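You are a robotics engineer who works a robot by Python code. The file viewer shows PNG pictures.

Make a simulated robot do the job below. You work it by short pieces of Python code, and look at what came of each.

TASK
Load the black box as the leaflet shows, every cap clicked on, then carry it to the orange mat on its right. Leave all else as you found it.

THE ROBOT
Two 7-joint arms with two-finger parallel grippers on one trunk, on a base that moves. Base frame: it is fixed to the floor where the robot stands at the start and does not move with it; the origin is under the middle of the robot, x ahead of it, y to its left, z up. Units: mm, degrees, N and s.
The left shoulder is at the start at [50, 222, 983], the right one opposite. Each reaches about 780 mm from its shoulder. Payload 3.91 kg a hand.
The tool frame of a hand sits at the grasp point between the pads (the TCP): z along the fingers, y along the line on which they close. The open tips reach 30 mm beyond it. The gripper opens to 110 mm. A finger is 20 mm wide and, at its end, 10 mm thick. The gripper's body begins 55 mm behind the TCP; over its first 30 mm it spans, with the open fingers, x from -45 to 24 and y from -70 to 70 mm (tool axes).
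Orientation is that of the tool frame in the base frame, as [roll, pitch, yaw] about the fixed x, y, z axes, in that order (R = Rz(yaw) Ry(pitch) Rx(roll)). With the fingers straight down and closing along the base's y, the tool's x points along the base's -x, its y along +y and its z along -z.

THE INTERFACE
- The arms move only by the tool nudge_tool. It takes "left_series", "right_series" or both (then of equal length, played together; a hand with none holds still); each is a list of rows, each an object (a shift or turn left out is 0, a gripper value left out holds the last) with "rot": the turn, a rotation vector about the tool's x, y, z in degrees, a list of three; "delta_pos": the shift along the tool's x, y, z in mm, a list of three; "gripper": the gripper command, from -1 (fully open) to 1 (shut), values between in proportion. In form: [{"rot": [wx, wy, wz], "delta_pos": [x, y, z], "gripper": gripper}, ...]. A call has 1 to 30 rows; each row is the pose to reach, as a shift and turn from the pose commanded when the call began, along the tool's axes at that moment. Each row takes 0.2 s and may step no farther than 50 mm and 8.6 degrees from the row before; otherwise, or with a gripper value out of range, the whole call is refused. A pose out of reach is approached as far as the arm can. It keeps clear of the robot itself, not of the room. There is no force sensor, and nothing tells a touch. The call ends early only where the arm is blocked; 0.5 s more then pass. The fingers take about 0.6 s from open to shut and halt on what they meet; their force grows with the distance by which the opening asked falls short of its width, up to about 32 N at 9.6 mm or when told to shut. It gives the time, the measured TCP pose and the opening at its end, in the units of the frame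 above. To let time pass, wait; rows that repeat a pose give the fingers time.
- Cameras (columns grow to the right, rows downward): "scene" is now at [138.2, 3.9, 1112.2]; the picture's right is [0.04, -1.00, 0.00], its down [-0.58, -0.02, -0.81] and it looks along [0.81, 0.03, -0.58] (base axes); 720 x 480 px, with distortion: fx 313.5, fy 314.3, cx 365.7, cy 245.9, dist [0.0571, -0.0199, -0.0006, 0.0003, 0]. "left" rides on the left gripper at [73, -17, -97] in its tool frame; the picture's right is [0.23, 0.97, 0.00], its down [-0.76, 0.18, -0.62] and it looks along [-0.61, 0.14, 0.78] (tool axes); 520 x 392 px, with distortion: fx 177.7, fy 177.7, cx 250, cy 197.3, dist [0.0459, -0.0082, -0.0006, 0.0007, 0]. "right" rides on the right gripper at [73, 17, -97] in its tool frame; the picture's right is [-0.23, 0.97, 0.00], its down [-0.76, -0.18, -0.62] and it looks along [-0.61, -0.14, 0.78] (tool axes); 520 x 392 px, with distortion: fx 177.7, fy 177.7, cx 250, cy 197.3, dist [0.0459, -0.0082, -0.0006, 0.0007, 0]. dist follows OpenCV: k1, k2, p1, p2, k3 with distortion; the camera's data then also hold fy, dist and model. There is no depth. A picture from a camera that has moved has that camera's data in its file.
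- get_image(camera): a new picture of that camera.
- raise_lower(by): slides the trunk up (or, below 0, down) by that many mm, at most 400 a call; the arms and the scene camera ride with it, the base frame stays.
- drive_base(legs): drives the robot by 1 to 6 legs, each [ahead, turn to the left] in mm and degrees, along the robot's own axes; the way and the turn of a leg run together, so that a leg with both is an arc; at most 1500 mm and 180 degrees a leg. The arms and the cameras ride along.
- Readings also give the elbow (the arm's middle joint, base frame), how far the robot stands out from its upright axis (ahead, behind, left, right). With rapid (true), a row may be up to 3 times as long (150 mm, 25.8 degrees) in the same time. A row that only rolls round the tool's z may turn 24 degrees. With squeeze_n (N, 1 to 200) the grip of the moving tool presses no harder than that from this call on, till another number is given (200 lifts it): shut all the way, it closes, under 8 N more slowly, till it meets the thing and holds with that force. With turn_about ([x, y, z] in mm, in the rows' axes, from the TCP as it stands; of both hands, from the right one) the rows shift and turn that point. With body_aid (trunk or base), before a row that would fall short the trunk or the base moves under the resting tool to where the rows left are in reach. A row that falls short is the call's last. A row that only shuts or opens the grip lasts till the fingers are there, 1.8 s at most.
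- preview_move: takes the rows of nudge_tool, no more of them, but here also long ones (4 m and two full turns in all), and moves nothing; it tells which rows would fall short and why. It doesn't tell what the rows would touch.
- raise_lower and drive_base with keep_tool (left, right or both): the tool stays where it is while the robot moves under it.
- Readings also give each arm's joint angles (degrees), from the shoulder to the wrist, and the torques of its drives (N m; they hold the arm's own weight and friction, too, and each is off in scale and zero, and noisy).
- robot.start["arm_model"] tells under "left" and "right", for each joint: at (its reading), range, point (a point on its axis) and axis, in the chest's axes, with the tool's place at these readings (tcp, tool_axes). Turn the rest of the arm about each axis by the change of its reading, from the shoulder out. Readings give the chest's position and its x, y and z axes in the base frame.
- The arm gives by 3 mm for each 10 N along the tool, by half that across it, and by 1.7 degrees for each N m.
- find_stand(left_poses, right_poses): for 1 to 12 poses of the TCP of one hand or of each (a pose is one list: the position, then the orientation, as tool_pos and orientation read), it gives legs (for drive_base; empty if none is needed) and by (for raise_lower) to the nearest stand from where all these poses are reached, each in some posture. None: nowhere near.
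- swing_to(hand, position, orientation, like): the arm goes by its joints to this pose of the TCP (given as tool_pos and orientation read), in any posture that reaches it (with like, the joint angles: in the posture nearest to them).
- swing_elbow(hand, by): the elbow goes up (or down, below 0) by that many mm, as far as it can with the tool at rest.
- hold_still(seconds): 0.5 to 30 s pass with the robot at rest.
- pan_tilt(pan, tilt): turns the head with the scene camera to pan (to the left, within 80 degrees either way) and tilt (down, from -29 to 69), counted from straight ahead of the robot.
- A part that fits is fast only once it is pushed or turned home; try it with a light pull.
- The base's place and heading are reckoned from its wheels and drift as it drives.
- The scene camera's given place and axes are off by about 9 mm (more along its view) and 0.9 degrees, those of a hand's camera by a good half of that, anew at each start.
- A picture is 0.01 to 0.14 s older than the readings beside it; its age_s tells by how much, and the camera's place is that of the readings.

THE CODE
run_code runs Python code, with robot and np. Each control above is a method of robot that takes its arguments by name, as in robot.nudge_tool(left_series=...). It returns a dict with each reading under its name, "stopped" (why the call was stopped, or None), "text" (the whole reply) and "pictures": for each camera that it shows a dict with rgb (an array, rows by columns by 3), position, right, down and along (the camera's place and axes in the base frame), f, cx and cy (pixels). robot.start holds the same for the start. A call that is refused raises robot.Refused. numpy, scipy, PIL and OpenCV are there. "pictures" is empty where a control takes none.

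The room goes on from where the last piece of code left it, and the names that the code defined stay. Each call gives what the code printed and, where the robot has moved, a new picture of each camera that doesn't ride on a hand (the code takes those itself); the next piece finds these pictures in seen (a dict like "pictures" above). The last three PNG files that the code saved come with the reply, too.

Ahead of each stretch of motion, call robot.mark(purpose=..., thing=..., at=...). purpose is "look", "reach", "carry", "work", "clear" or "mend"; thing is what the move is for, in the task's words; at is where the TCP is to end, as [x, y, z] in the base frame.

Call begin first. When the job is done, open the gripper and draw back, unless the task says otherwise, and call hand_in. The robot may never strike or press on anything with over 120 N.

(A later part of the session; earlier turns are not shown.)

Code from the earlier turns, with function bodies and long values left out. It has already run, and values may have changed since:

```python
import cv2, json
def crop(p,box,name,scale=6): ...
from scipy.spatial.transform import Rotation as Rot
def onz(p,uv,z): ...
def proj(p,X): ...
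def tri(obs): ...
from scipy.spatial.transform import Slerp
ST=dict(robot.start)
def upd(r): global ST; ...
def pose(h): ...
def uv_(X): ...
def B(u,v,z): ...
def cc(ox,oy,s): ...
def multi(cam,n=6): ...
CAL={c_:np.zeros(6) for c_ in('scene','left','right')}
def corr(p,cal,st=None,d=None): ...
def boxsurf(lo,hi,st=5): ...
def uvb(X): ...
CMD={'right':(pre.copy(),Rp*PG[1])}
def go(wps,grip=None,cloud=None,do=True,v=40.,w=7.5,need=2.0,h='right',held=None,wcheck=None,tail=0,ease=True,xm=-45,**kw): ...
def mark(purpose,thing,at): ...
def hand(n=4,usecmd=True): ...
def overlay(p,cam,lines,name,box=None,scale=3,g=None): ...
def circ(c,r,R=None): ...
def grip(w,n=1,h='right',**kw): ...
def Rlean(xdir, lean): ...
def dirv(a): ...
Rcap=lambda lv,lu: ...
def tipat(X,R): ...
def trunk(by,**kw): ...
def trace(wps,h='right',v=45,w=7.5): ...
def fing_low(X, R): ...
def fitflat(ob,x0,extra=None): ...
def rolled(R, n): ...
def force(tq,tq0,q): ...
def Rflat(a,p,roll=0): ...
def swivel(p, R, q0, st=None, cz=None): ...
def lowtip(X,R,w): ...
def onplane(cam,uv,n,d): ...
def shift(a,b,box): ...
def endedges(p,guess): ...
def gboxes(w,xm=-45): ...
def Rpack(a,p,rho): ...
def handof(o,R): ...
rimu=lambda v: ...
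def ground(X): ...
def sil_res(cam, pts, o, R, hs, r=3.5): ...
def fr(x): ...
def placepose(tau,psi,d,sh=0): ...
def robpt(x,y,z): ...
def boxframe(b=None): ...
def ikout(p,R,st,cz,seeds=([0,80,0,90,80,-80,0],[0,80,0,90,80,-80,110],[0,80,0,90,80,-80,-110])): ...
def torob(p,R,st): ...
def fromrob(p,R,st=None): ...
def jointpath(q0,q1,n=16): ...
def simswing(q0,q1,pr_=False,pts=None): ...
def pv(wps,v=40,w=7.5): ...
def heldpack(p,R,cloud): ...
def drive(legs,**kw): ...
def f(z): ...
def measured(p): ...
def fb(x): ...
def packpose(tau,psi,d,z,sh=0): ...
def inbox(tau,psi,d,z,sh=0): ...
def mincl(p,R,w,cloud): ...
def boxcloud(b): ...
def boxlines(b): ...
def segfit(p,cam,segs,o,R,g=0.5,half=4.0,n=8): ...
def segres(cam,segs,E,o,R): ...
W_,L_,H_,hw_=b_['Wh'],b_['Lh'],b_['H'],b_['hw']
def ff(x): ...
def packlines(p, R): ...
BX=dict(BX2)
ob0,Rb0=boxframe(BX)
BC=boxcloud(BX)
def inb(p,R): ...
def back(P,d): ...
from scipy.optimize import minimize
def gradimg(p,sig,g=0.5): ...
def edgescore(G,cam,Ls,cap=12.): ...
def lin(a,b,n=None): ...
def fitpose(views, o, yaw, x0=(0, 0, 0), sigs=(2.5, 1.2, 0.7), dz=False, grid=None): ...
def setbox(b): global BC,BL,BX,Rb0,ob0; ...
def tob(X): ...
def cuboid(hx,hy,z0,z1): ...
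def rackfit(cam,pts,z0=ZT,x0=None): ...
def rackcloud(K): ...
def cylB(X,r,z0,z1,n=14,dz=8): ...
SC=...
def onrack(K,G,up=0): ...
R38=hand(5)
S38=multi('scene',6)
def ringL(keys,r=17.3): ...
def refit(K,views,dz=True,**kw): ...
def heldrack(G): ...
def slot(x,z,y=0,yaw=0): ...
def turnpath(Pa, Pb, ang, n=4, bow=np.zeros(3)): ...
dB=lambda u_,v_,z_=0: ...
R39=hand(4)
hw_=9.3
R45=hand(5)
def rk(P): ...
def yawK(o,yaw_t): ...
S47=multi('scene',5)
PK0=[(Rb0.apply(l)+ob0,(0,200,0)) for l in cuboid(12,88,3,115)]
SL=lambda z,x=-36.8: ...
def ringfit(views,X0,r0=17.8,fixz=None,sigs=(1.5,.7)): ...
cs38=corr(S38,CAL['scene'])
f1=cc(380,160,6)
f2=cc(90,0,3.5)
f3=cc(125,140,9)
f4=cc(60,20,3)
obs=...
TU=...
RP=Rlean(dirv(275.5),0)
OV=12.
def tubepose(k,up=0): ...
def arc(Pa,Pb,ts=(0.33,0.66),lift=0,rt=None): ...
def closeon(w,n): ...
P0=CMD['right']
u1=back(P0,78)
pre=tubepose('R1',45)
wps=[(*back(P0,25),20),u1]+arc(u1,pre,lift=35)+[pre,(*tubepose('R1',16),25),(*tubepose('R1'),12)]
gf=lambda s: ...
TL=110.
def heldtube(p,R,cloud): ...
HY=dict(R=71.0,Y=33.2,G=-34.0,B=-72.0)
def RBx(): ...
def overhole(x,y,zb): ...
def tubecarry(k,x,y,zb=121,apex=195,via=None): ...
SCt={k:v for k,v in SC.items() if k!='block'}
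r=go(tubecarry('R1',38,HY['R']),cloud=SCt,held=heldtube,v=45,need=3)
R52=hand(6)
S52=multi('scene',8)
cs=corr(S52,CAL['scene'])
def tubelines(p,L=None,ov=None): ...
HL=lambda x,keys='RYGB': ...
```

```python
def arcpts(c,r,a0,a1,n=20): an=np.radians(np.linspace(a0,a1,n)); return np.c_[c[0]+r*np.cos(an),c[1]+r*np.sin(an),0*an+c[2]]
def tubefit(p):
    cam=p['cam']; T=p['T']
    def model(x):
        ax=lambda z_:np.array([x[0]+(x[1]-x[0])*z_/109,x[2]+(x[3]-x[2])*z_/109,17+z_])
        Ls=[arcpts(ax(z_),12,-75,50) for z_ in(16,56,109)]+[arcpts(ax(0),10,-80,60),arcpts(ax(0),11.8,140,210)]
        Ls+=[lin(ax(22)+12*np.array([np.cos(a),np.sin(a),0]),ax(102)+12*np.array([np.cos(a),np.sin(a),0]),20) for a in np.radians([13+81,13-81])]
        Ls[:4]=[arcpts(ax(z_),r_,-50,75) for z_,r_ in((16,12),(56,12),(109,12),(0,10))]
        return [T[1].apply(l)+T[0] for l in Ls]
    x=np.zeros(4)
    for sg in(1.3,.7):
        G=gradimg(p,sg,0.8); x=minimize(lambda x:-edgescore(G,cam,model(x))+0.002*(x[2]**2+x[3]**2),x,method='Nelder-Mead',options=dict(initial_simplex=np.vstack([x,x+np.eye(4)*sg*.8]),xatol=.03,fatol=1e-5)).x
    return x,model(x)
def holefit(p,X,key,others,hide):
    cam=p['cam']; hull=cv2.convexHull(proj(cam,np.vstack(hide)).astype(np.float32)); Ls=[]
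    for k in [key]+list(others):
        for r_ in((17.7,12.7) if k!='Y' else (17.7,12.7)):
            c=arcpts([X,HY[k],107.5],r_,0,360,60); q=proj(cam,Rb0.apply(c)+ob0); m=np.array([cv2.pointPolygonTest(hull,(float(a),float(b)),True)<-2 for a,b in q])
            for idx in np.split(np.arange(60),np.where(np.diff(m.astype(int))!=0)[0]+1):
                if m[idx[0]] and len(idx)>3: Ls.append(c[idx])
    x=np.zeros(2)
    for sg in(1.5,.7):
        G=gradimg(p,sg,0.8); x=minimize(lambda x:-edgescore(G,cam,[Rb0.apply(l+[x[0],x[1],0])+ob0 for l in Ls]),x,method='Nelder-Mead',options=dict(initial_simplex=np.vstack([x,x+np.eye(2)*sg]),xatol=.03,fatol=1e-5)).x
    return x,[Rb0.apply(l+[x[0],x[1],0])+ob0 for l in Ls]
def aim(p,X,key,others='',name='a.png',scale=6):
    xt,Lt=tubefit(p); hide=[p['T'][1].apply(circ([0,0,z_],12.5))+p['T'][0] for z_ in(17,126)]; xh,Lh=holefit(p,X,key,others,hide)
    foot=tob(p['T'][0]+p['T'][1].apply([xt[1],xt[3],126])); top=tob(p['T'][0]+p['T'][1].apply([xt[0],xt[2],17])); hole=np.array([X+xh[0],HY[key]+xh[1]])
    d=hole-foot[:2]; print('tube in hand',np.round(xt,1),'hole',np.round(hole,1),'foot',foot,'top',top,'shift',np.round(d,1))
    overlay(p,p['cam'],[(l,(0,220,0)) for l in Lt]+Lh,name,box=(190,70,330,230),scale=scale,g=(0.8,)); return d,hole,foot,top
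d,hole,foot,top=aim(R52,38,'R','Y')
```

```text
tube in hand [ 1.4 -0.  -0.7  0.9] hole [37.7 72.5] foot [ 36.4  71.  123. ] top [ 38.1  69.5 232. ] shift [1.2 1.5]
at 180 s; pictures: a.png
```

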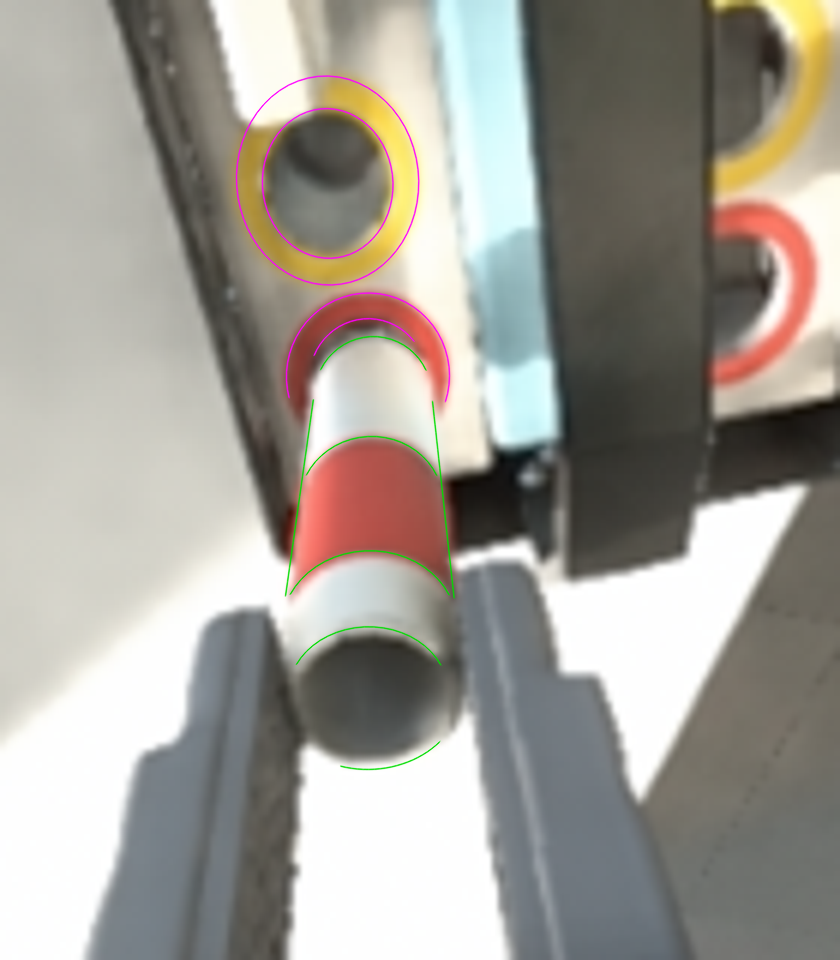

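```python
def tubefit(p,z0=18.):
    cam=p['cam']; T=p['T']
    def model(x):
        ax=lambda z_:np.array([x[0]+(x[1]-x[0])*z_/110,x[2]+(x[3]-x[2])*z_/110,z0+z_])
        Ls=[arcpts(ax(z_),r_,-50,75) for z_,r_ in((15,12),(56,12),(110,12))]+[arcpts(ax(0),9.8,-50,75),arcpts(ax(0),9.8,140,240)]
        Ls+=[lin(ax(22)+12*np.array([np.cos(a),np.sin(a),0]),ax(102)+12*np.array([np.cos(a),np.sin(a),0]),20) for a in np.radians([13+81,13-81])]
        return [T[1].apply(l)+T[0] for l in Ls]
    x=np.zeros(4)
    for sg in(1.3,.7):
        G=gradimg(p,sg,0.8); x=minimize(lambda x:-edgescore(G,cam,model(x))+0.03*x[2]**2+0.01*(x[3]-x[2])**2,x,method='Nelder-Mead',options=dict(initial_simplex=np.vstack([x,x+np.eye(4)*sg*.8]),xatol=.03,fatol=1e-5)).x
    return x,model(x)
def aim(p,X,key,others='',name='a.png',scale=6):
    xt,Lt=tubefit(p); hide=[p['T'][1].apply(circ([0,0,z_],12.5))+p['T'][0] for z_ in(18,128)]; xh,Lh=holefit(p,X,key,others,hide)
    foot=tob(p['T'][0]+p['T'][1].apply([xt[1],xt[3],128])); top=tob(p['T'][0]+p['T'][1].apply([xt[0],xt[2],18])); hole=np.array([X+xh[0],HY[key]+xh[1]])
    d=hole-foot[:2]; print('tube in hand',np.round(xt,1),'hole',np.round(hole,1),'foot',foot,'top',top,'shift',np.round(d,1))
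    overlay(p,p['cam'],[(l,(0,220,0)) for l in Lt]+Lh,name,box=(190,70,330,230),scale=scale,g=(0.8,)); return d,hole,foot,top
d,hole,foot,top=aim(R52,38,'R','Y')
```

```text
tube in hand [ 0.1 -0.1 -0.3  0.4] hole [37.7 72.5] foot [ 37.  71. 121.] top [ 37.6  70.7 231. ] shift [0.7 1.5]
at 180 s; pictures: a.png
```

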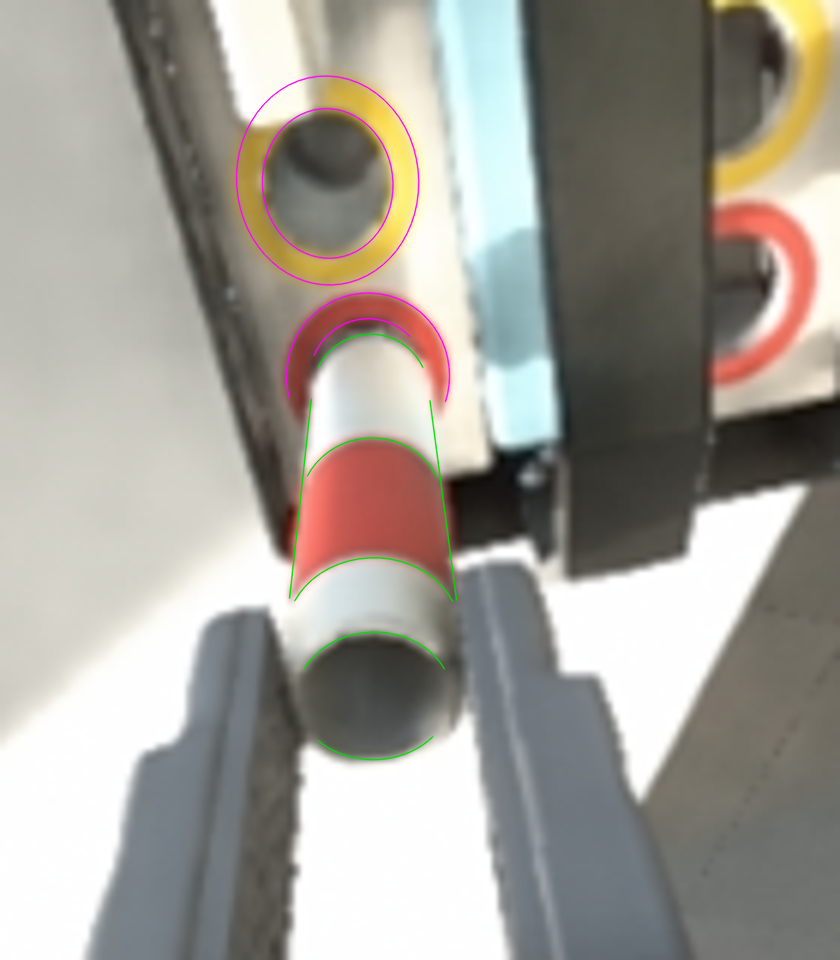

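```python
tq0=np.array(ST['right_joint torques']); X1,Y1=38+d[0],HY['R']+d[1]
r=go([(*overhole(X1,Y1,114),7),(*overhole(X1,Y1,98),7)],cloud=BC,need=1)
print(force(ST['right_joint torques'],tq0,ST['right_joint angles']))
R53=hand(4); print(np.mean([Rb0.inv().apply(m[0]-CMD['right'][0]) for m in measured(R53)],0))
overlay(R53,R53['cam'],tubelines(R53),'a.png',box=(190,70,330,230),scale=6,g=(0.8,))
```

```text
clear (7.7, 'tip+', 'handle', 2.0) arm 157 jm 28
err [-0.4 -1.  -0.9] 0.2 w 23.4 q [ 79.5  27.4 -87.5  79.1  81.4 -85.8 -10.1] cz 1237.6
[ 0.3  0.5 -1.5]
[ 0.1 -0.2 -1.1]
at 182 s; pictures: scene, a.png
```

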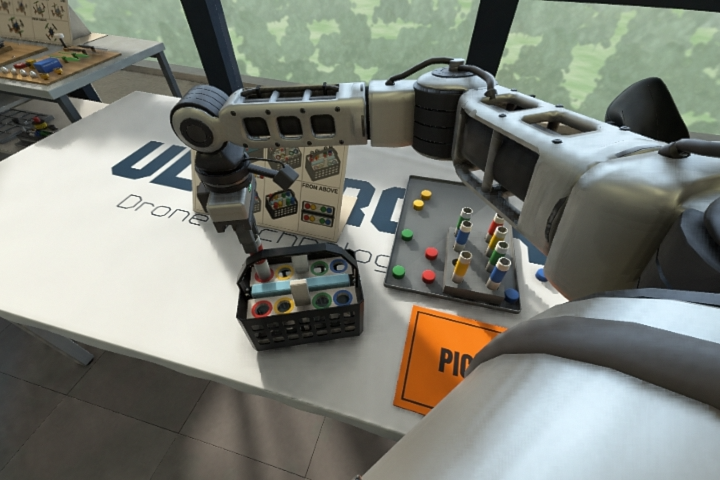

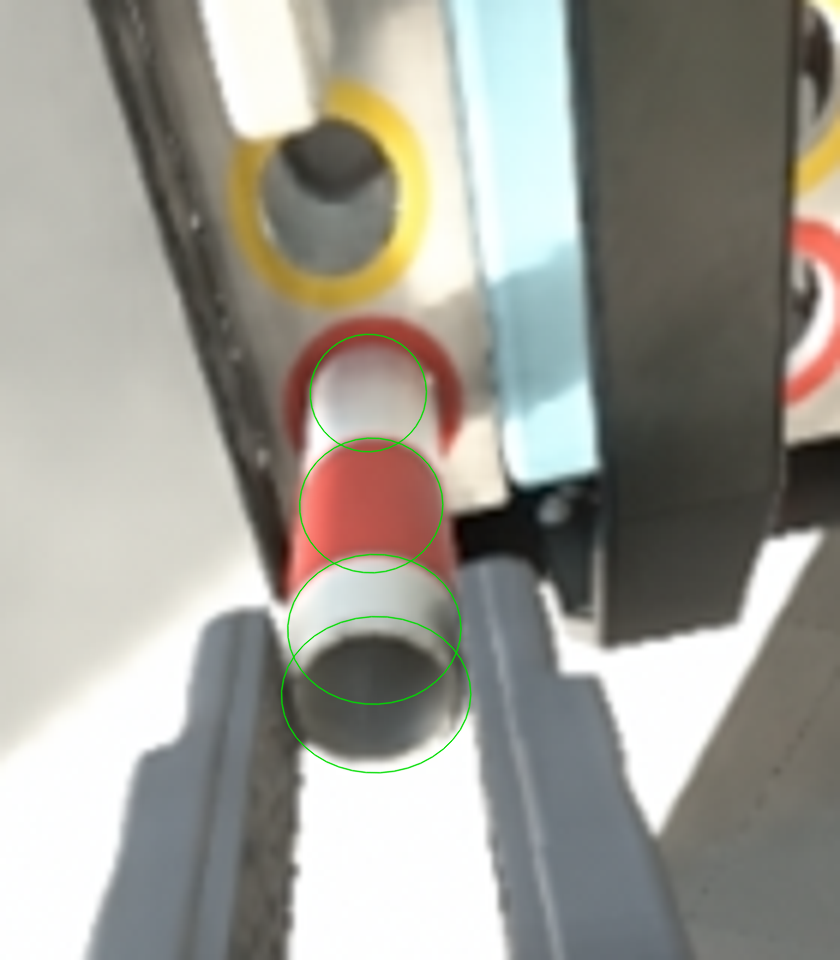

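```python
r=go([(*overhole(X1,Y1,54),16),(*overhole(X1,Y1,38),7)],cloud=BC,need=1)
print(force(ST['right_joint torques'],tq0,ST['right_joint angles']))
R54=hand(4); print(np.mean([Rb0.inv().apply(m[0]-CMD['right'][0]) for m in measured(R54)],0))
overlay(R54,R54['cam'],tubelines(R54)+boxlines(BX),'a.png',box=(170,70,400,260),scale=5,g=(0.8,))
S54=multi('scene',6); crop(S54,(215,195,345,315),'b.png',8)
```

```text
clear (3.7, 'fin+', 'handle', 0.61) arm 99 jm 30
err [-1.  -0.4  0.4] 0.3 w 23.4 q [ 73.7  25.6 -89.3  75.2  77.1 -80.1 -11.5] cz 1237.6
[ 0.9 -0.9  1. ]
[-0.9  0.5  0.1]
at 184 s; pictures: scene, a.png, b.png
```

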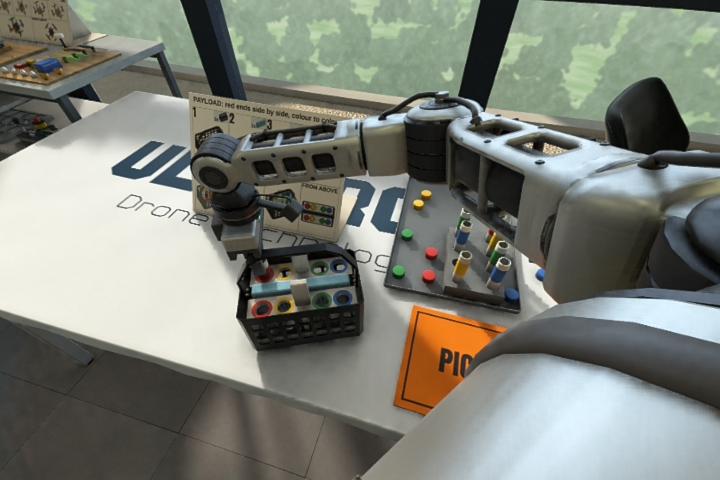

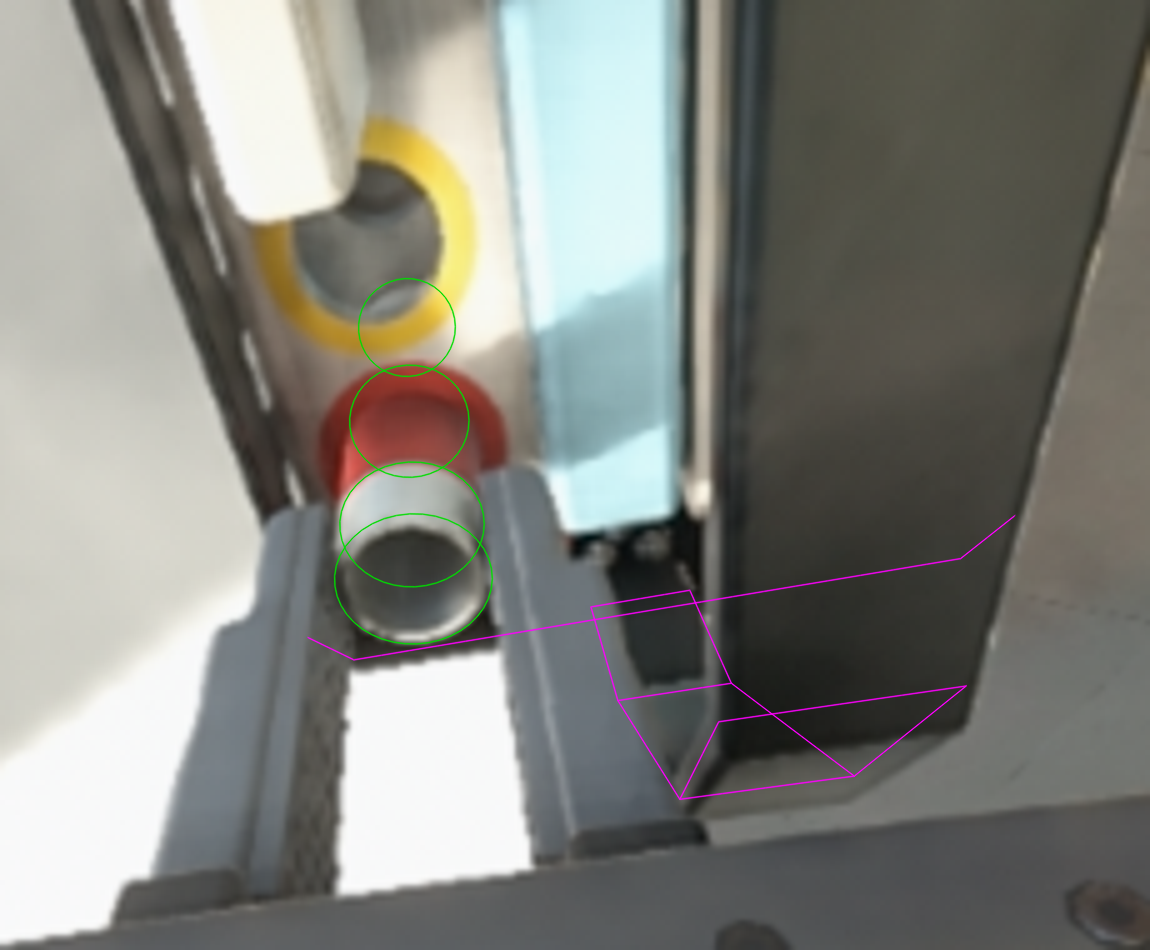

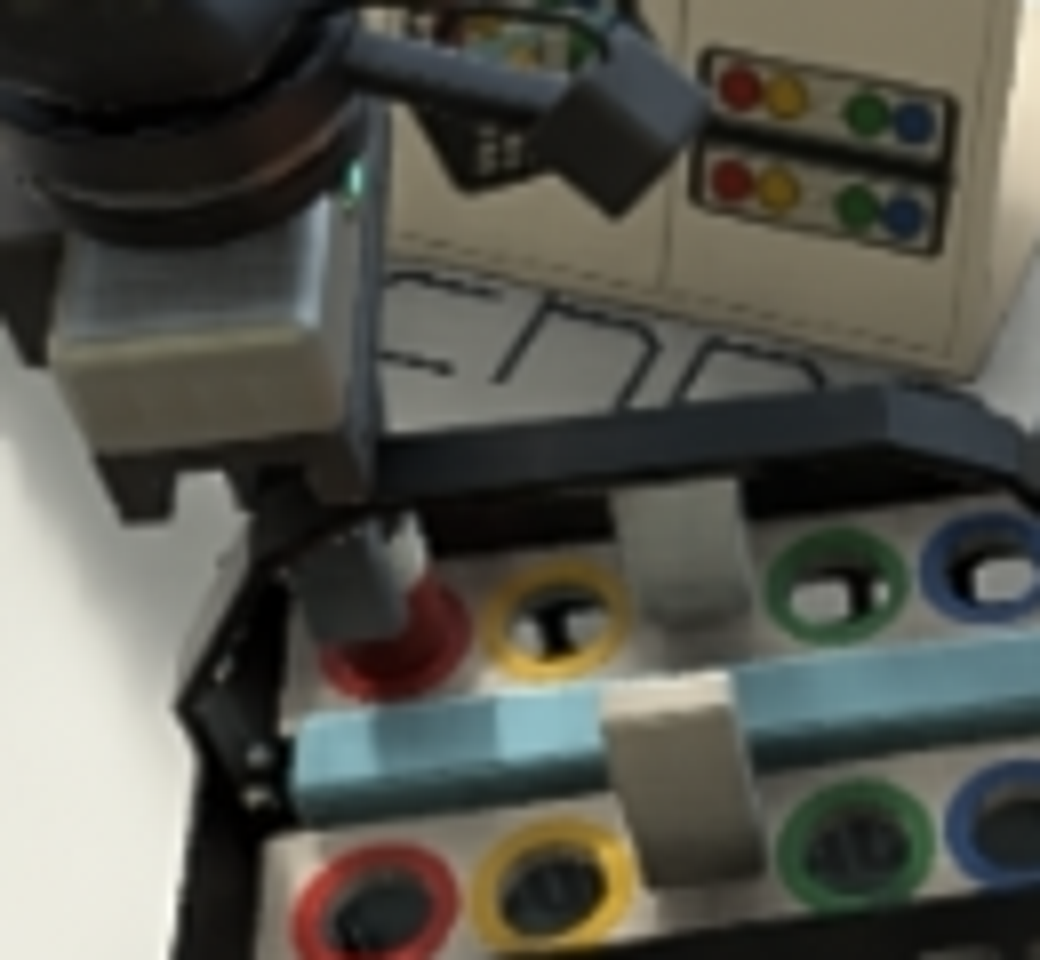

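```python
mark('clear','red tube',overhole(X1,Y1,75)[0])
grip(27.6)
R55=hand(4); S55=multi('scene',6); crop(S55,(215,195,345,315),'b.png',6)
def mouthfit(views,X0,r=9.8):
    x=np.array(X0,float); an=np.linspace(0,2*np.pi,48)
    for sg in(1.5,.7):
        Gs=[gradimg(v[0],sg,0.8) for v in views]
        cost=lambda x:-sum(edgescore(G,v[1],[np.c_[x[0]+r*np.cos(an),x[1]+r*np.sin(an),0*an+x[2]]]) for G,v in zip(Gs,views))
        x=minimize(cost,x,method='Nelder-Mead',options=dict(initial_simplex=np.vstack([x,x+np.eye(3)*sg]),xatol=.02,fatol=1e-5)).x
    return x
overlay(R55,R55['cam'],[(circ(ob0+Rb0.apply([hole[0],hole[1],z_]),9.8),c_) for z_,c_ in((148,(0,220,0)),(143,(255,0,255)),(138,(0,0,255)),(133,(255,128,0)))],'a.png',box=(200,130,310,230),scale=9,g=(0.8,))
```

```text
width 27.4
at 184 s; pictures: scene, b.png, a.png
```

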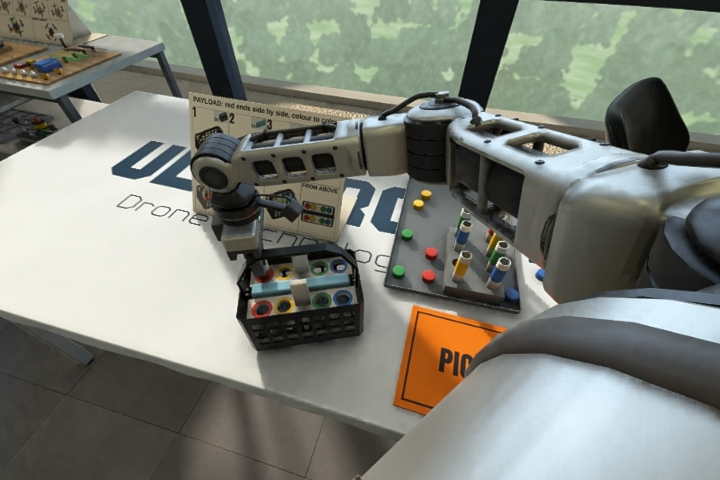

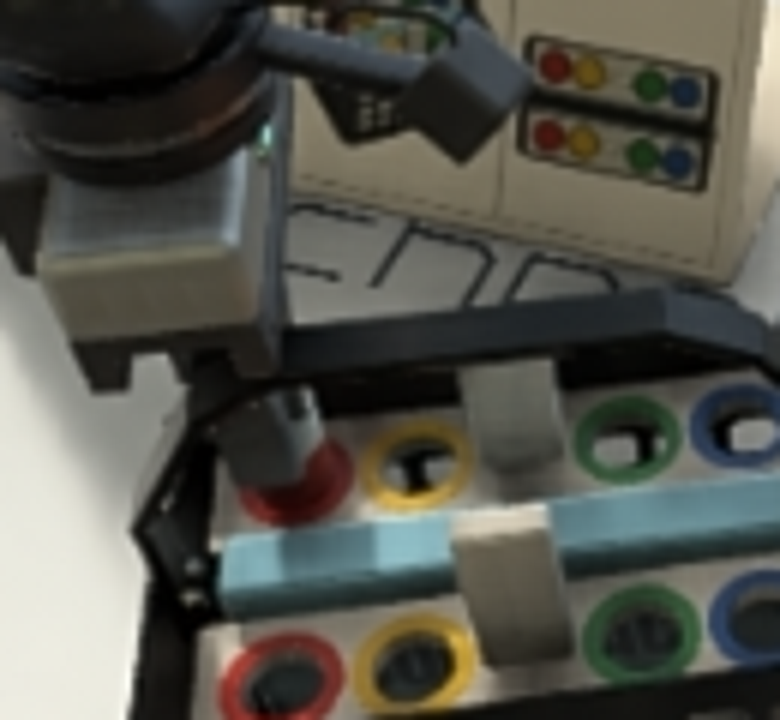

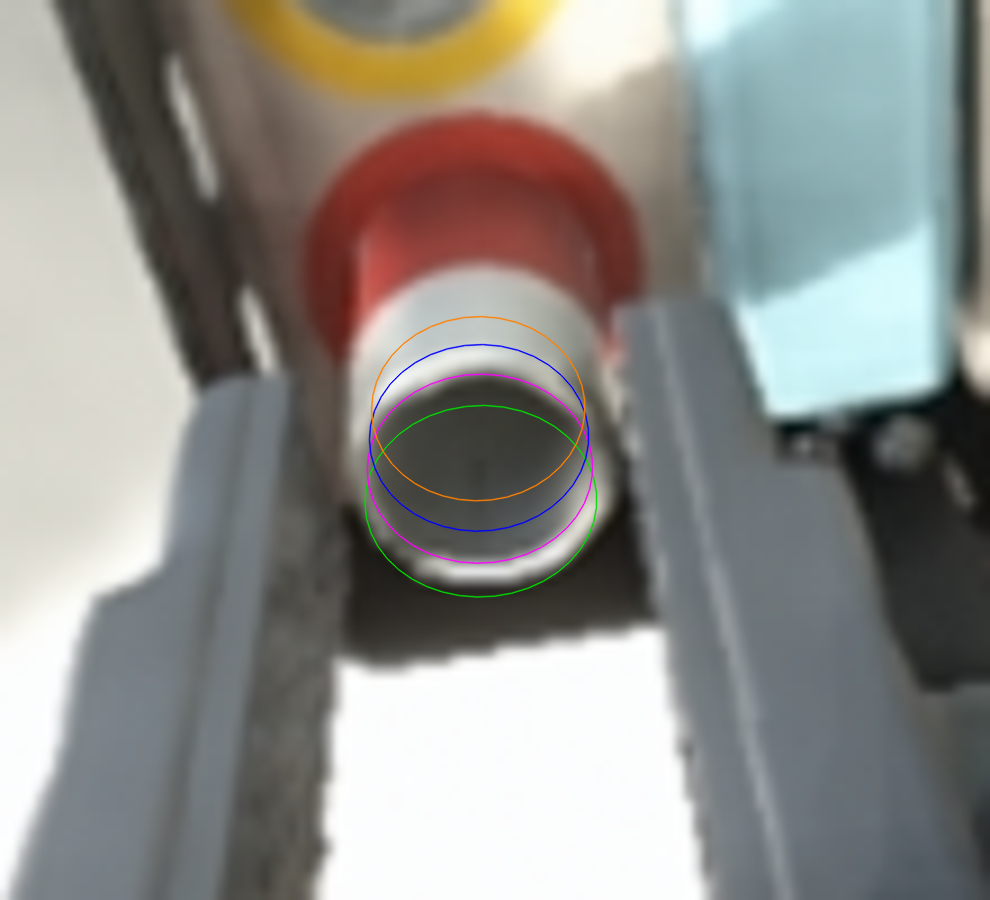

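```python
def seated(k,x,key): SC['t_'+k]=cylB(ob0+Rb0.apply([x,HY[key],0]),12,ob0[2]+108,ob0[2]+143,n=20)
seated('R1',37.7,'R')
def tipB(x,y,z): return tipat(ob0+Rb0.apply([x,y,z]),RBx())
def leave(x,y,k):
    sg=np.sign(x); pre=tubepose(k,45)
    if sg>0: u2=tipB(x+14,y-25,192); u3=tipB(x+26,min(y-80,-50),197)
    else: u2=tipB(x-12,y-15,198); u3=tipB(x-8,min(y-80,-50)-25,218)
    return [(*tipB(x+sg*0.7,y,149),10),(*tipB(x+sg*7,y-2,176),22),u2,u3]+arc(u3,pre,lift=12)+[pre,(*tubepose(k,16),25),(*tubepose(k),12)]
gfl=lambda s:27.6 if s<3.2 else 37
def gopick(x,y,k,name):
    mark('reach',name,tubepose(k)[0])
    r=go(leave(x,y,k),grip=gfl,cloud=SC,v=45,w=8.2,need=0.3,squeeze_n=12)
    if r:
        p=hand(3); X=B(*TU[k],864); x_=mouthfit([(p,p['cam'])],X) ; 
        Xm=onz(p['cam'],proj(p['cam'],np.atleast_2d(x_))[0],864); loc=p['T'][1].inv().apply(Xm-p['T'][0]); print('mouth in tool',loc)
        overlay(p,p['cam'],[circ(Xm,9.8)],'c.png',box=(170,90,350,270),scale=3,g=(1.0,)); return loc
loc=gopick(X1,Y1,'Y1','yellow tube')
S56=multi('scene',5); crop(S56,(215,215,385,365),'b.png',6)
```

```text
clear (2.1, 'fin+', 'handle', 0.76) arm 103 jm 30
err [-0.4 -1.4 -0.4] 0.3 w 37.4 q [ 59.8  90.5 -93.  102.5  82.4 -57.3 -25.2] cz 1237.2
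mouth in tool [-1.9 -0.8 17.9]
at 188 s; pictures: scene, c.png, b.png
```

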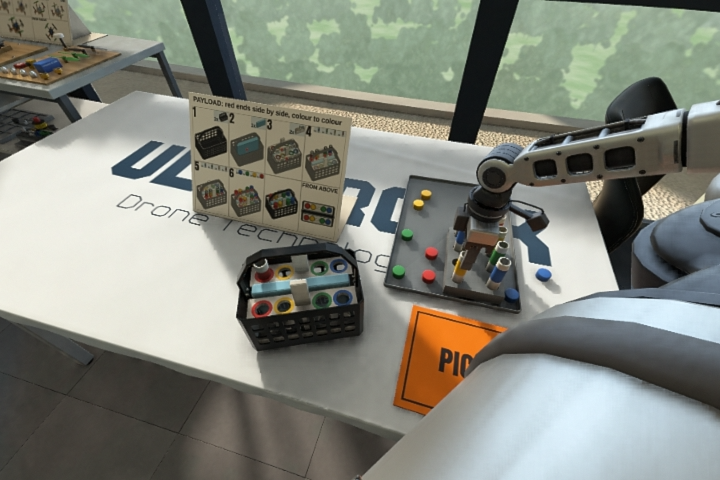

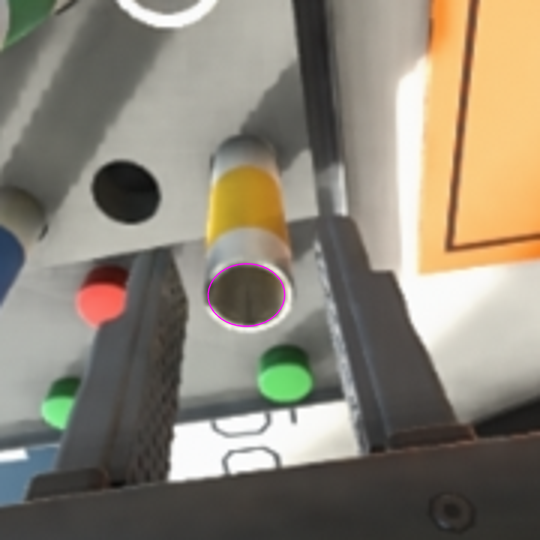

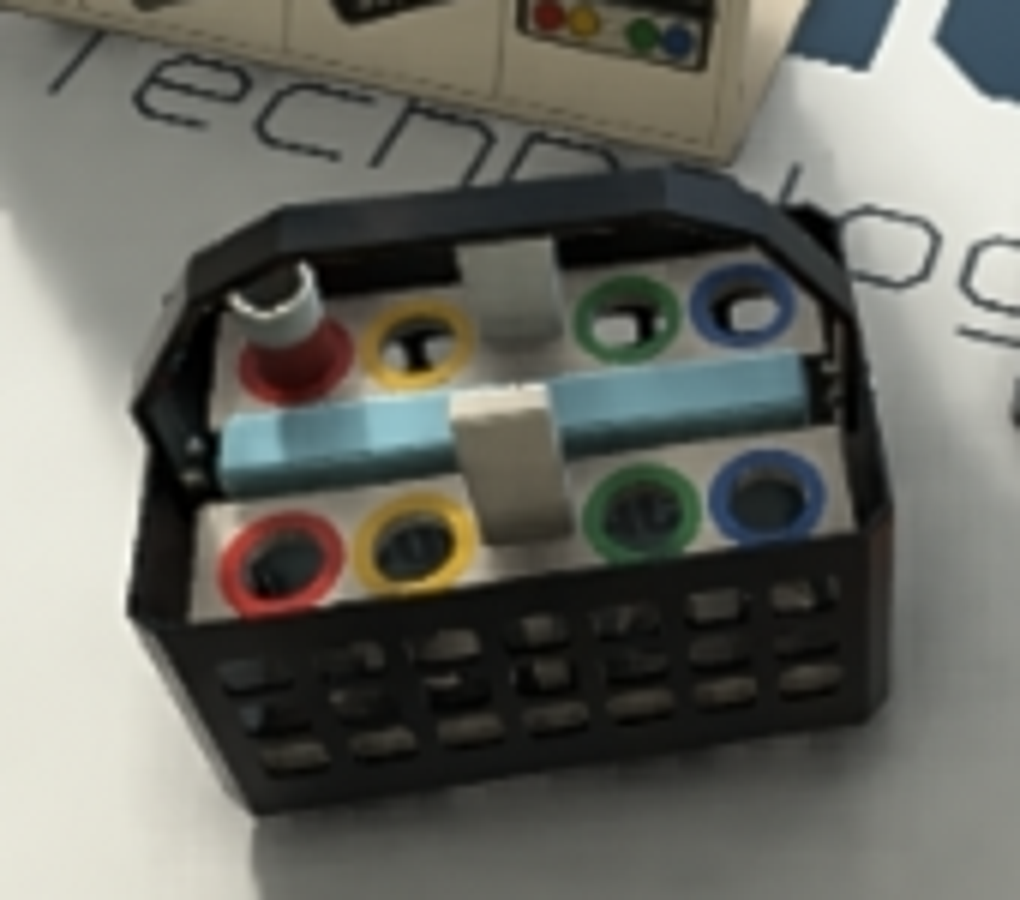

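```python
def tubecarry(k,x,y,key):
    l1=tubepose(k,48); sg=np.sign(x)
    if sg>0:
        apex=192 if key in 'RY' else 165; a0=overhole(x+14,min(y-90,-60),apex)
    else:
        apex=222; a0=overhole(x+6,min(y-70,-75),apex)
    zb=160 if key=='Y' else 121
    if key=='Y': end=[overhole(x+sg*2,y-22,max(apex-8,188)),(*overhole(x,y-2,180),25),(*overhole(x,y,zb),18)]
    elif key=='R': end=[overhole(x+sg*4,y-32,max(apex-12,186)),(*overhole(x,y-2,152),35),(*overhole(x,y,zb),18)]
    else: end=[overhole(x+sg*2,y-12,160 if sg>0 else 175),(*overhole(x,y,143),30),(*overhole(x,y,zb),18)]
    sl=Slerp([0,1],Rot.concatenate([l1[1],a0[1]])); m=l1[0]*.62+a0[0]*.38; m[2]=l1[0][2]+0.68*(a0[0][2]-l1[0][2])
    return [(*tubepose(k,12),12),(*l1,25),(m,sl(.5)),a0]+end
def carrytube(k,X,key,name,off,others,bias=(0.7,1.5)):
    global XY
    closeon(24,12)
    if not 22<ST['right_width']<25: print('bad grip'); return
    SC.pop(k,None); SCt={k_:v for k_,v in SC.items() if k_!='block'}
    XY=np.array([X+bias[0],HY[key]+bias[1]+off[0]])
    mark('carry',name,overhole(*XY,37)[0])
    r=go(tubecarry(k,*XY,key),cloud=SCt,held=heldtube,v=45,need=2.5)
    if r: return look_tube(X,key,others)
def look_tube(X,key,others):
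    global RH,SH
    RH=hand(6); SH=multi('scene',6); cs=corr(SH,CAL['scene'])
    out=aim(RH,X,key,others)
    overlay(SH,cs,tubelines(RH)+HL(X),'b.png',box=(225,195,375,325),scale=6,g=(0.7,)); print('err',np.mean([Rb0.inv().apply(m[0]-CMD['right'][0]) for m in measured(RH)],0)); return out
out=carrytube('Y1',38,'Y','yellow tube',loc,'GB')
```

```text
width 23.5 [-0.4 -1.3 -0.6]
clear (7.3, 'tube', 'k1', 6.12) arm 168 jm 19
err [-1.2 -1.8 -1. ] 0.4 w 23.5 q [ 83.4  35.9 -82.2  89.1  84.5 -93.5  -9.2] cz 1237.4
tube in hand [-2.4 -3.4 -0.4 -0.7] hole [38.  34.4] foot [ 39.2  36.  159.6] top [ 38.7  34.7 269.6] shift [-1.1 -1.6]
err [-0.6 -1.1 -0.8]
at 193 s; pictures: scene, a.png, b.png
```

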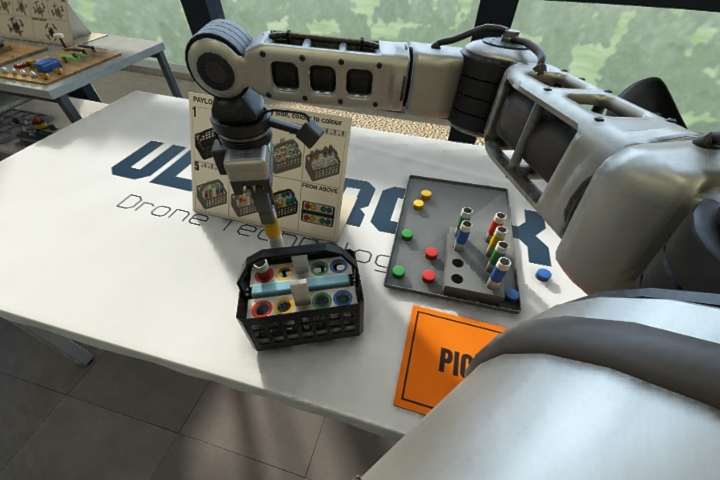

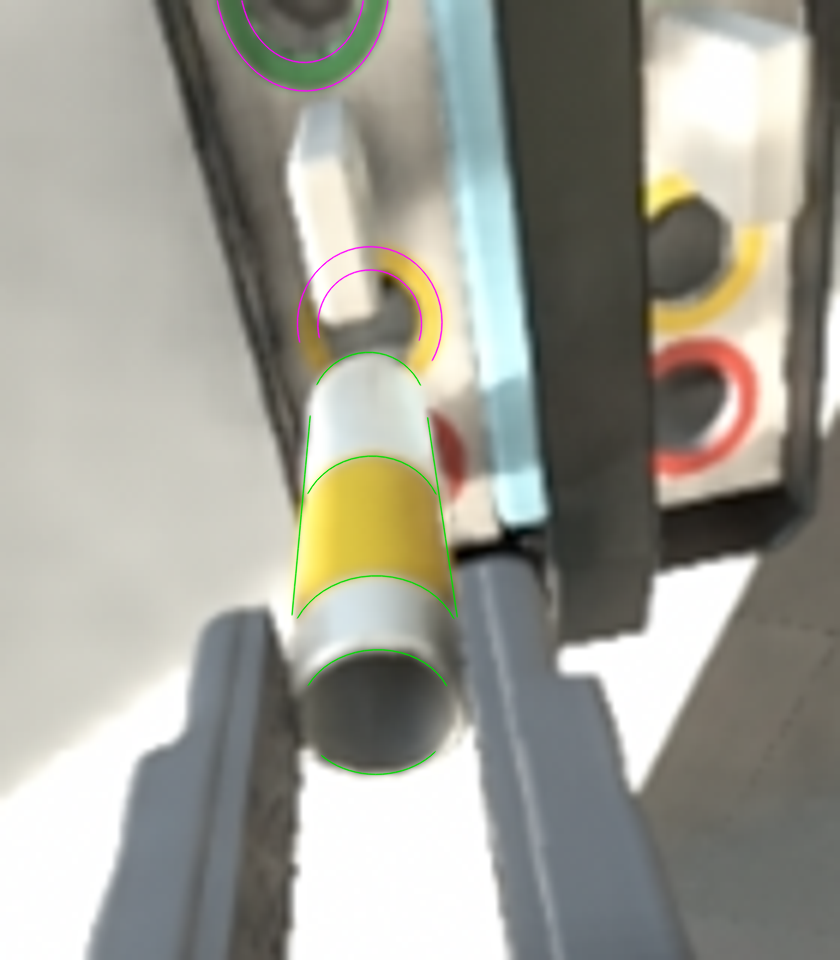

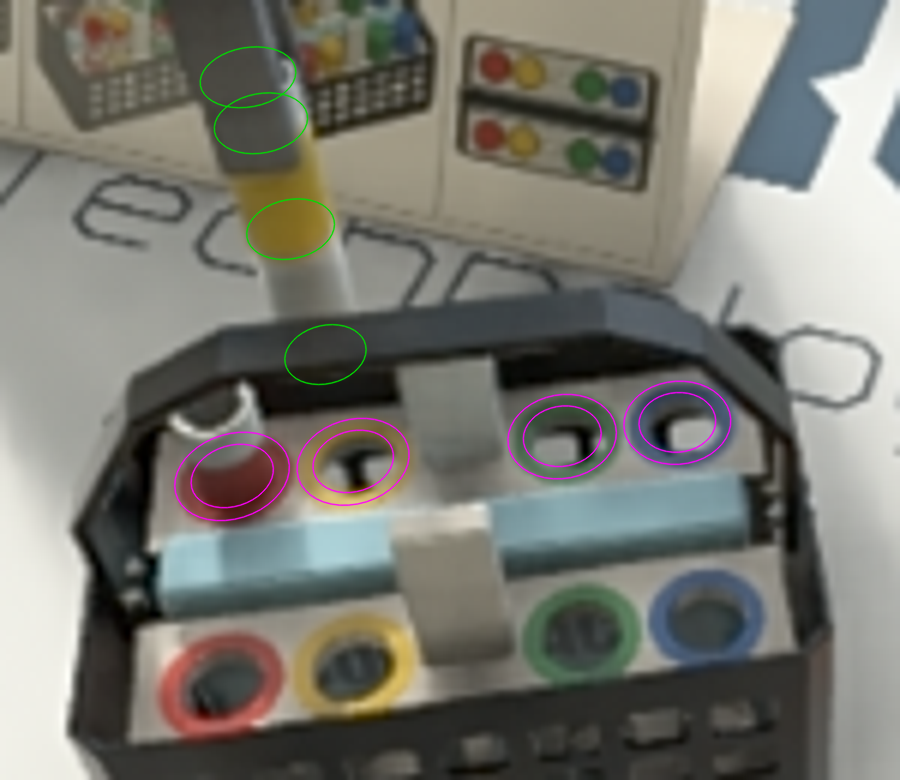

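```python
def insert(out,name,zb=37):
    global XY
    d,hole,foot,top=out; p0,R0=CMD['right']; F=ob0+Rb0.apply(foot)
    tl=np.array([0.4*(foot[0]-top[0]),0.8*(foot[1]-top[1])])/110; dR=Rot.from_rotvec(Rb0.apply([-tl[1],tl[0],0]))
    zc=tob(p0)[2]-30+OV-TL
    P=lambda z_:(F+dR.apply(p0-F)+Rb0.apply([d[0],d[1],z_-zc]),dR*R0)
    wps=([(*P(140),14),(*P(114),16)] if zc>130 else [(*P(114),7)])+[(*P(100),7),(*P(53),17),(*P(zb),7)]
    r=go(wps,cloud=BC,need=1)
    if not r: return
    p=hand(3); e=np.mean([Rb0.inv().apply(m[0]-CMD['right'][0]) for m in measured(p)],0)
    x_=mouthfit([(p,p['cam'])],p['T'][0]+p['T'][1].apply([-(top[1]-tob(p0)[1]),0,18])); q=proj(p['cam'],np.atleast_2d(x_))[0]
    q0=proj(RH['cam'],np.atleast_2d(ob0+Rb0.apply(top)))[0]; print('err',e,'mouth moved px',q-q0)
    XY=tob(CMD['right'][0]+CMD['right'][1].apply([0,0,30]))[:2]
    ok=abs(q-q0).max()<2.0 and e[2]<2.5
    if ok:
        mark('clear',name,tipB(*XY,176)[0]); grip(27.6); p=hand(3)
    overlay(p,p['cam'],[(circ(ob0+Rb0.apply([hole[0],hole[1],143]),9.8),(255,0,255))],'a.png',box=(180,110,340,250),scale=5,g=(0.8,)); return ok
ok=insert(out,'yellow tube'); print(ok)
```

```text
clear (1.3, 'car+', 'handle', 5.0) arm 96 jm 23
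err [-0.8  0.4  1.1] 0.2 w 23.5 q [ 72.8  33.1 -88.6  83.   76.5 -80.7 -11.2] cz 1234.3
err [-1.1  0.7  0.6] mouth moved px [0.2 1.5]
width 27.2
True
at 196 s; pictures: scene, a.png
```

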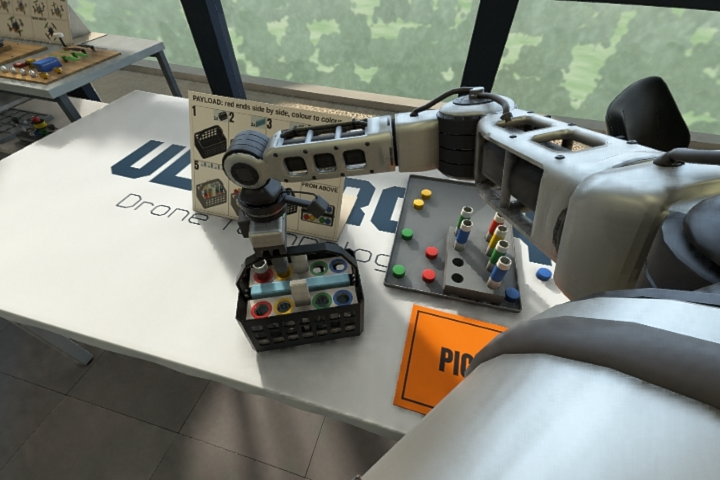

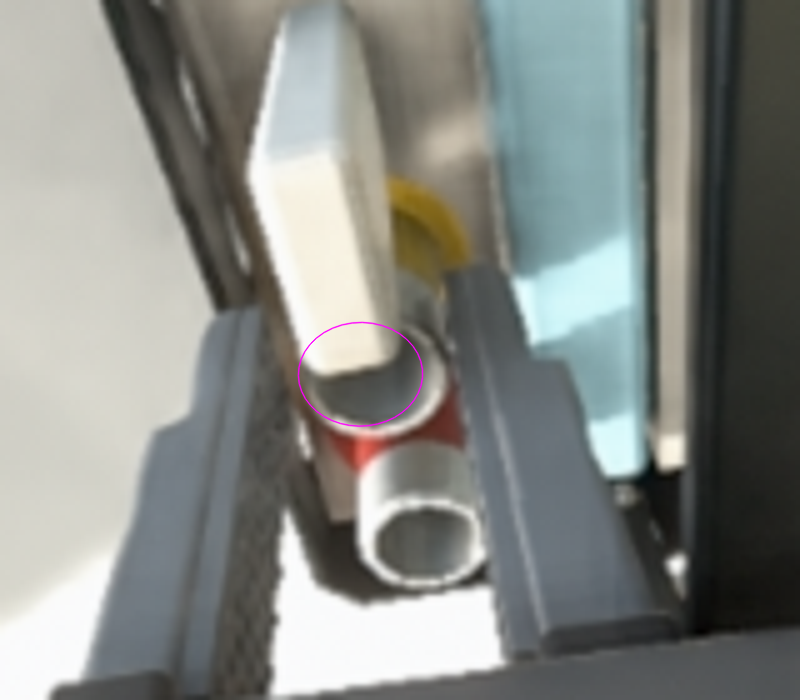

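```python
def tipT(x,y,z,t): return tipat(ob0+Rb0.apply([x,y,z]),Rb0*Rot.from_euler('y',t,degrees=True)*Rlean([0,-1,0],0))
def leave(x,y,k):
    sg=np.sign(x); pre=tubepose(k,45); z0=tob(CMD['right'][0])[2]-30
    if sg>0: u2=tipT(x+14,y-20,194,2); u3=tipB(x+26,min(y-80,-50),197)
    else: u2=tipT(x-12,y-15,200,-2); u3=tipB(x-8,min(y-80,-50)-25,218)
    return [(*tipT(x+sg*0.2,y,z0+3,sg*2),3),(*tipT(x+sg*0.5,y,150,sg*3),12),(*tipT(x+sg*5,y,178,sg*3),22),u2,u3]+arc(u3,pre,lift=12)+[pre,(*tubepose(k,16),25),(*tubepose(k),12)]
gfl=lambda s:27.4 if s<4.2 else 37
seated('Y1',37.7,'Y')
print(Rb0.inv().apply(tipT(0,0,0,3)[1].apply([0,0,-1])))
loc=gopick(*XY,'G1','green tube')
S56=multi('scene',5); overlay(S56,corr(S56,CAL['scene']),boxlines(BX)+HL(38)+HL(-38),'b.png',box=(215,215,385,365),scale=6,g=(0.8,))
```

```text
[ 0.1 -0.   1. ]
clear (1.4, 'tip+', 't_Y1', 0.92) arm 98 jm 30
err [-0.   0.5 -1. ] 0.2 w 37.3 q [ 62.2  72.2 -86.9  58.2  95.8 -65.8 -55.1] cz 1237.5
mouth in tool [-0.8  0.4 17.7]
at 200 s; pictures: scene, c.png, b.png
```

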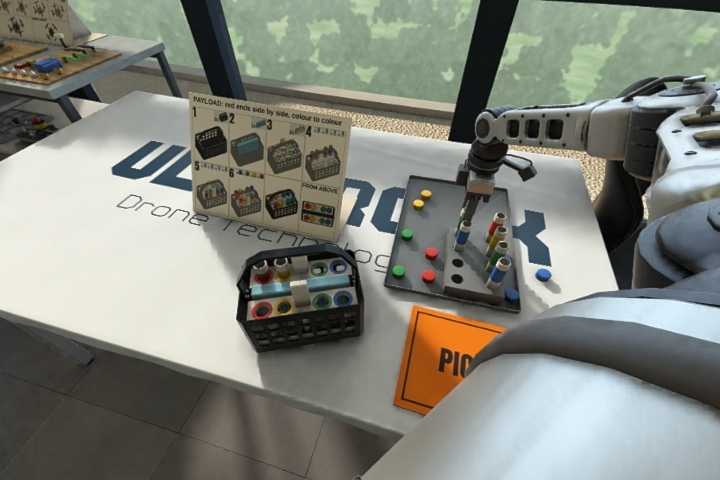

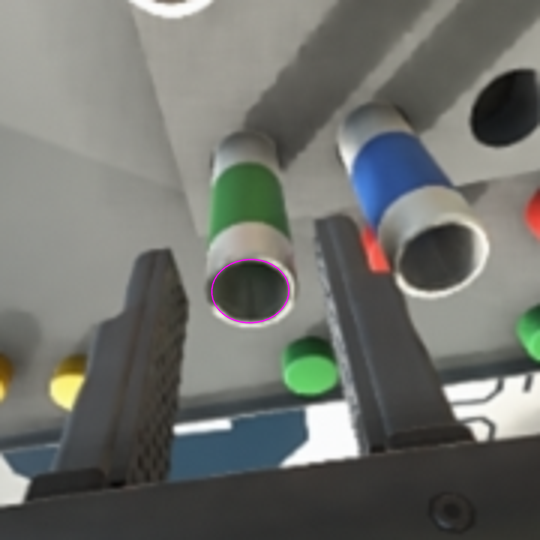

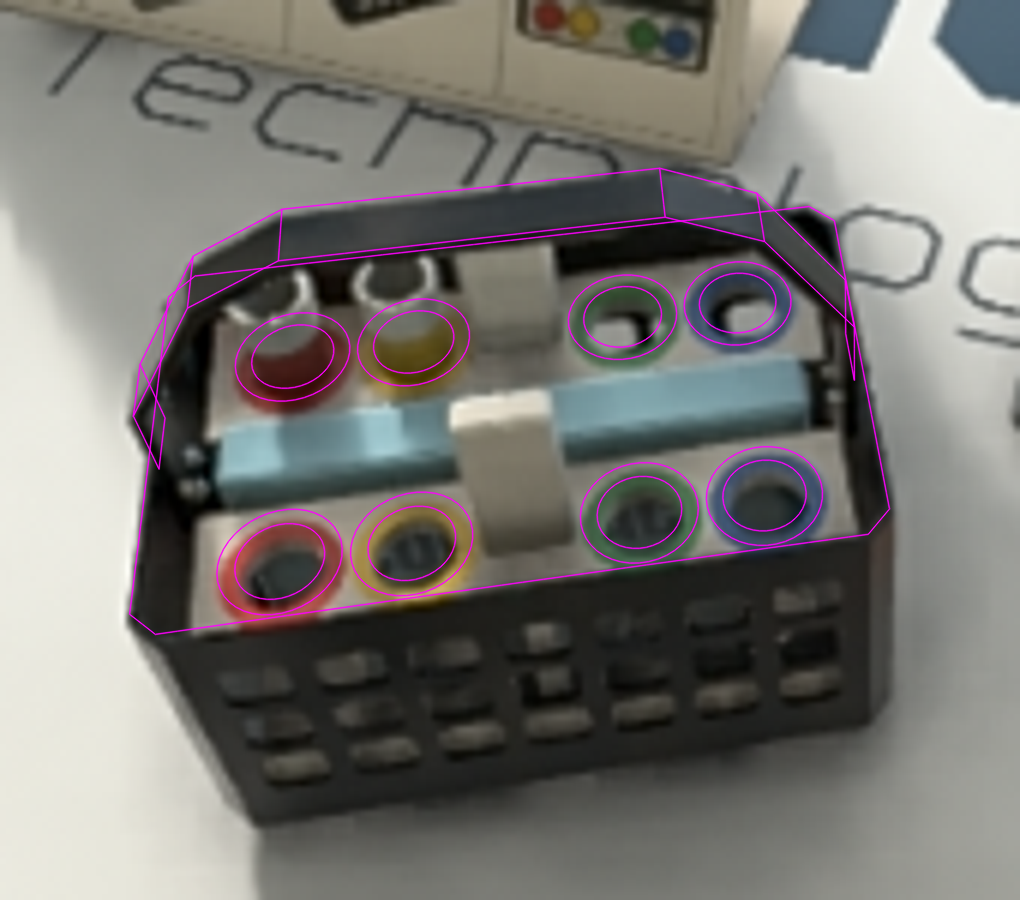

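```python
def boxedges():
    return [lin((-W_,-90,H_),(-W_,90,H_)),lin((-W_,-90,1),(-W_,90,1)),lin((hw_,-45,206),(hw_,45,206)),lin((-8,-45,206.8),(-8,45,206.8)),lin((-55,-L_,H_),(-20,-L_,H_)),lin((-55,L_,H_),(-15,L_,H_)),lin((20,-L_,H_),(55,-L_,H_)),lin((-W_+7,L_,10),(-W_+7,L_,110)),lin((-W_+7,-L_,10),(-W_+7,-L_,110)),lin((hw_,55,204),(hw_,76,192)),lin((hw_,-55,204),(hw_,-76,192))]
def headbox(p,x0=(0,0,0)):
    return fitpose([(p,corr(p,CAL['scene']),boxedges())],ob0,BX['yaw'],x0,sigs=(1.3,.7))[0]
HB0=headbox(SH); hb=headbox(S56,HB0); print(HB0,hb)
def movebox(dx):
    global PK0
    o0,R0=ob0.copy(),Rb0; b=dict(BX); b['x']+=dx[0]; b['y']+=dx[1]; b['yaw']+=dx[2]; setbox(b)
    for k in list(SC):
        if k in('pack','k1','k2') or k.startswith('t_') or k.startswith('c_'): SC[k]=Rb0.apply(R0.inv().apply(SC[k]-o0))+ob0
    SC.update(BC); PK0=[(Rb0.apply(l)+ob0,(0,200,0)) for l in cuboid(12,88,3,115)]
movebox(hb-HB0)
out=carrytube('G1',38,'G','green tube',loc,'B',bias=(0.3,1.2))
```

```text
[ 0.9 -1.  -0.1] [-1.3 -0.8  0.5]
{'x': 705.7, 'y': 311.3, 'z': 750.9, 'yaw': 4.9}
width 23.2 [-0.   0.5 -1.1]
clear (6.9, 'tube', 'k1', 6.19) arm 162 jm 23
err [-2.2 -1.9 -0.6] 0.3 w 23.2 q [ 77.1  48.  -82.3  99.   81.1 -89.2 -12.1] cz 1240.8
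tube in hand [-1.  -2.3 -0.4 -0.3] hole [ 38.1 -32.6] foot [ 37.7 -31.9 120.6] top [ 37.7 -33.3 230.6] shift [ 0.5 -0.7]
err [-2.1 -1.6 -0.7]
at 205 s; pictures: scene, a.png, b.png
```

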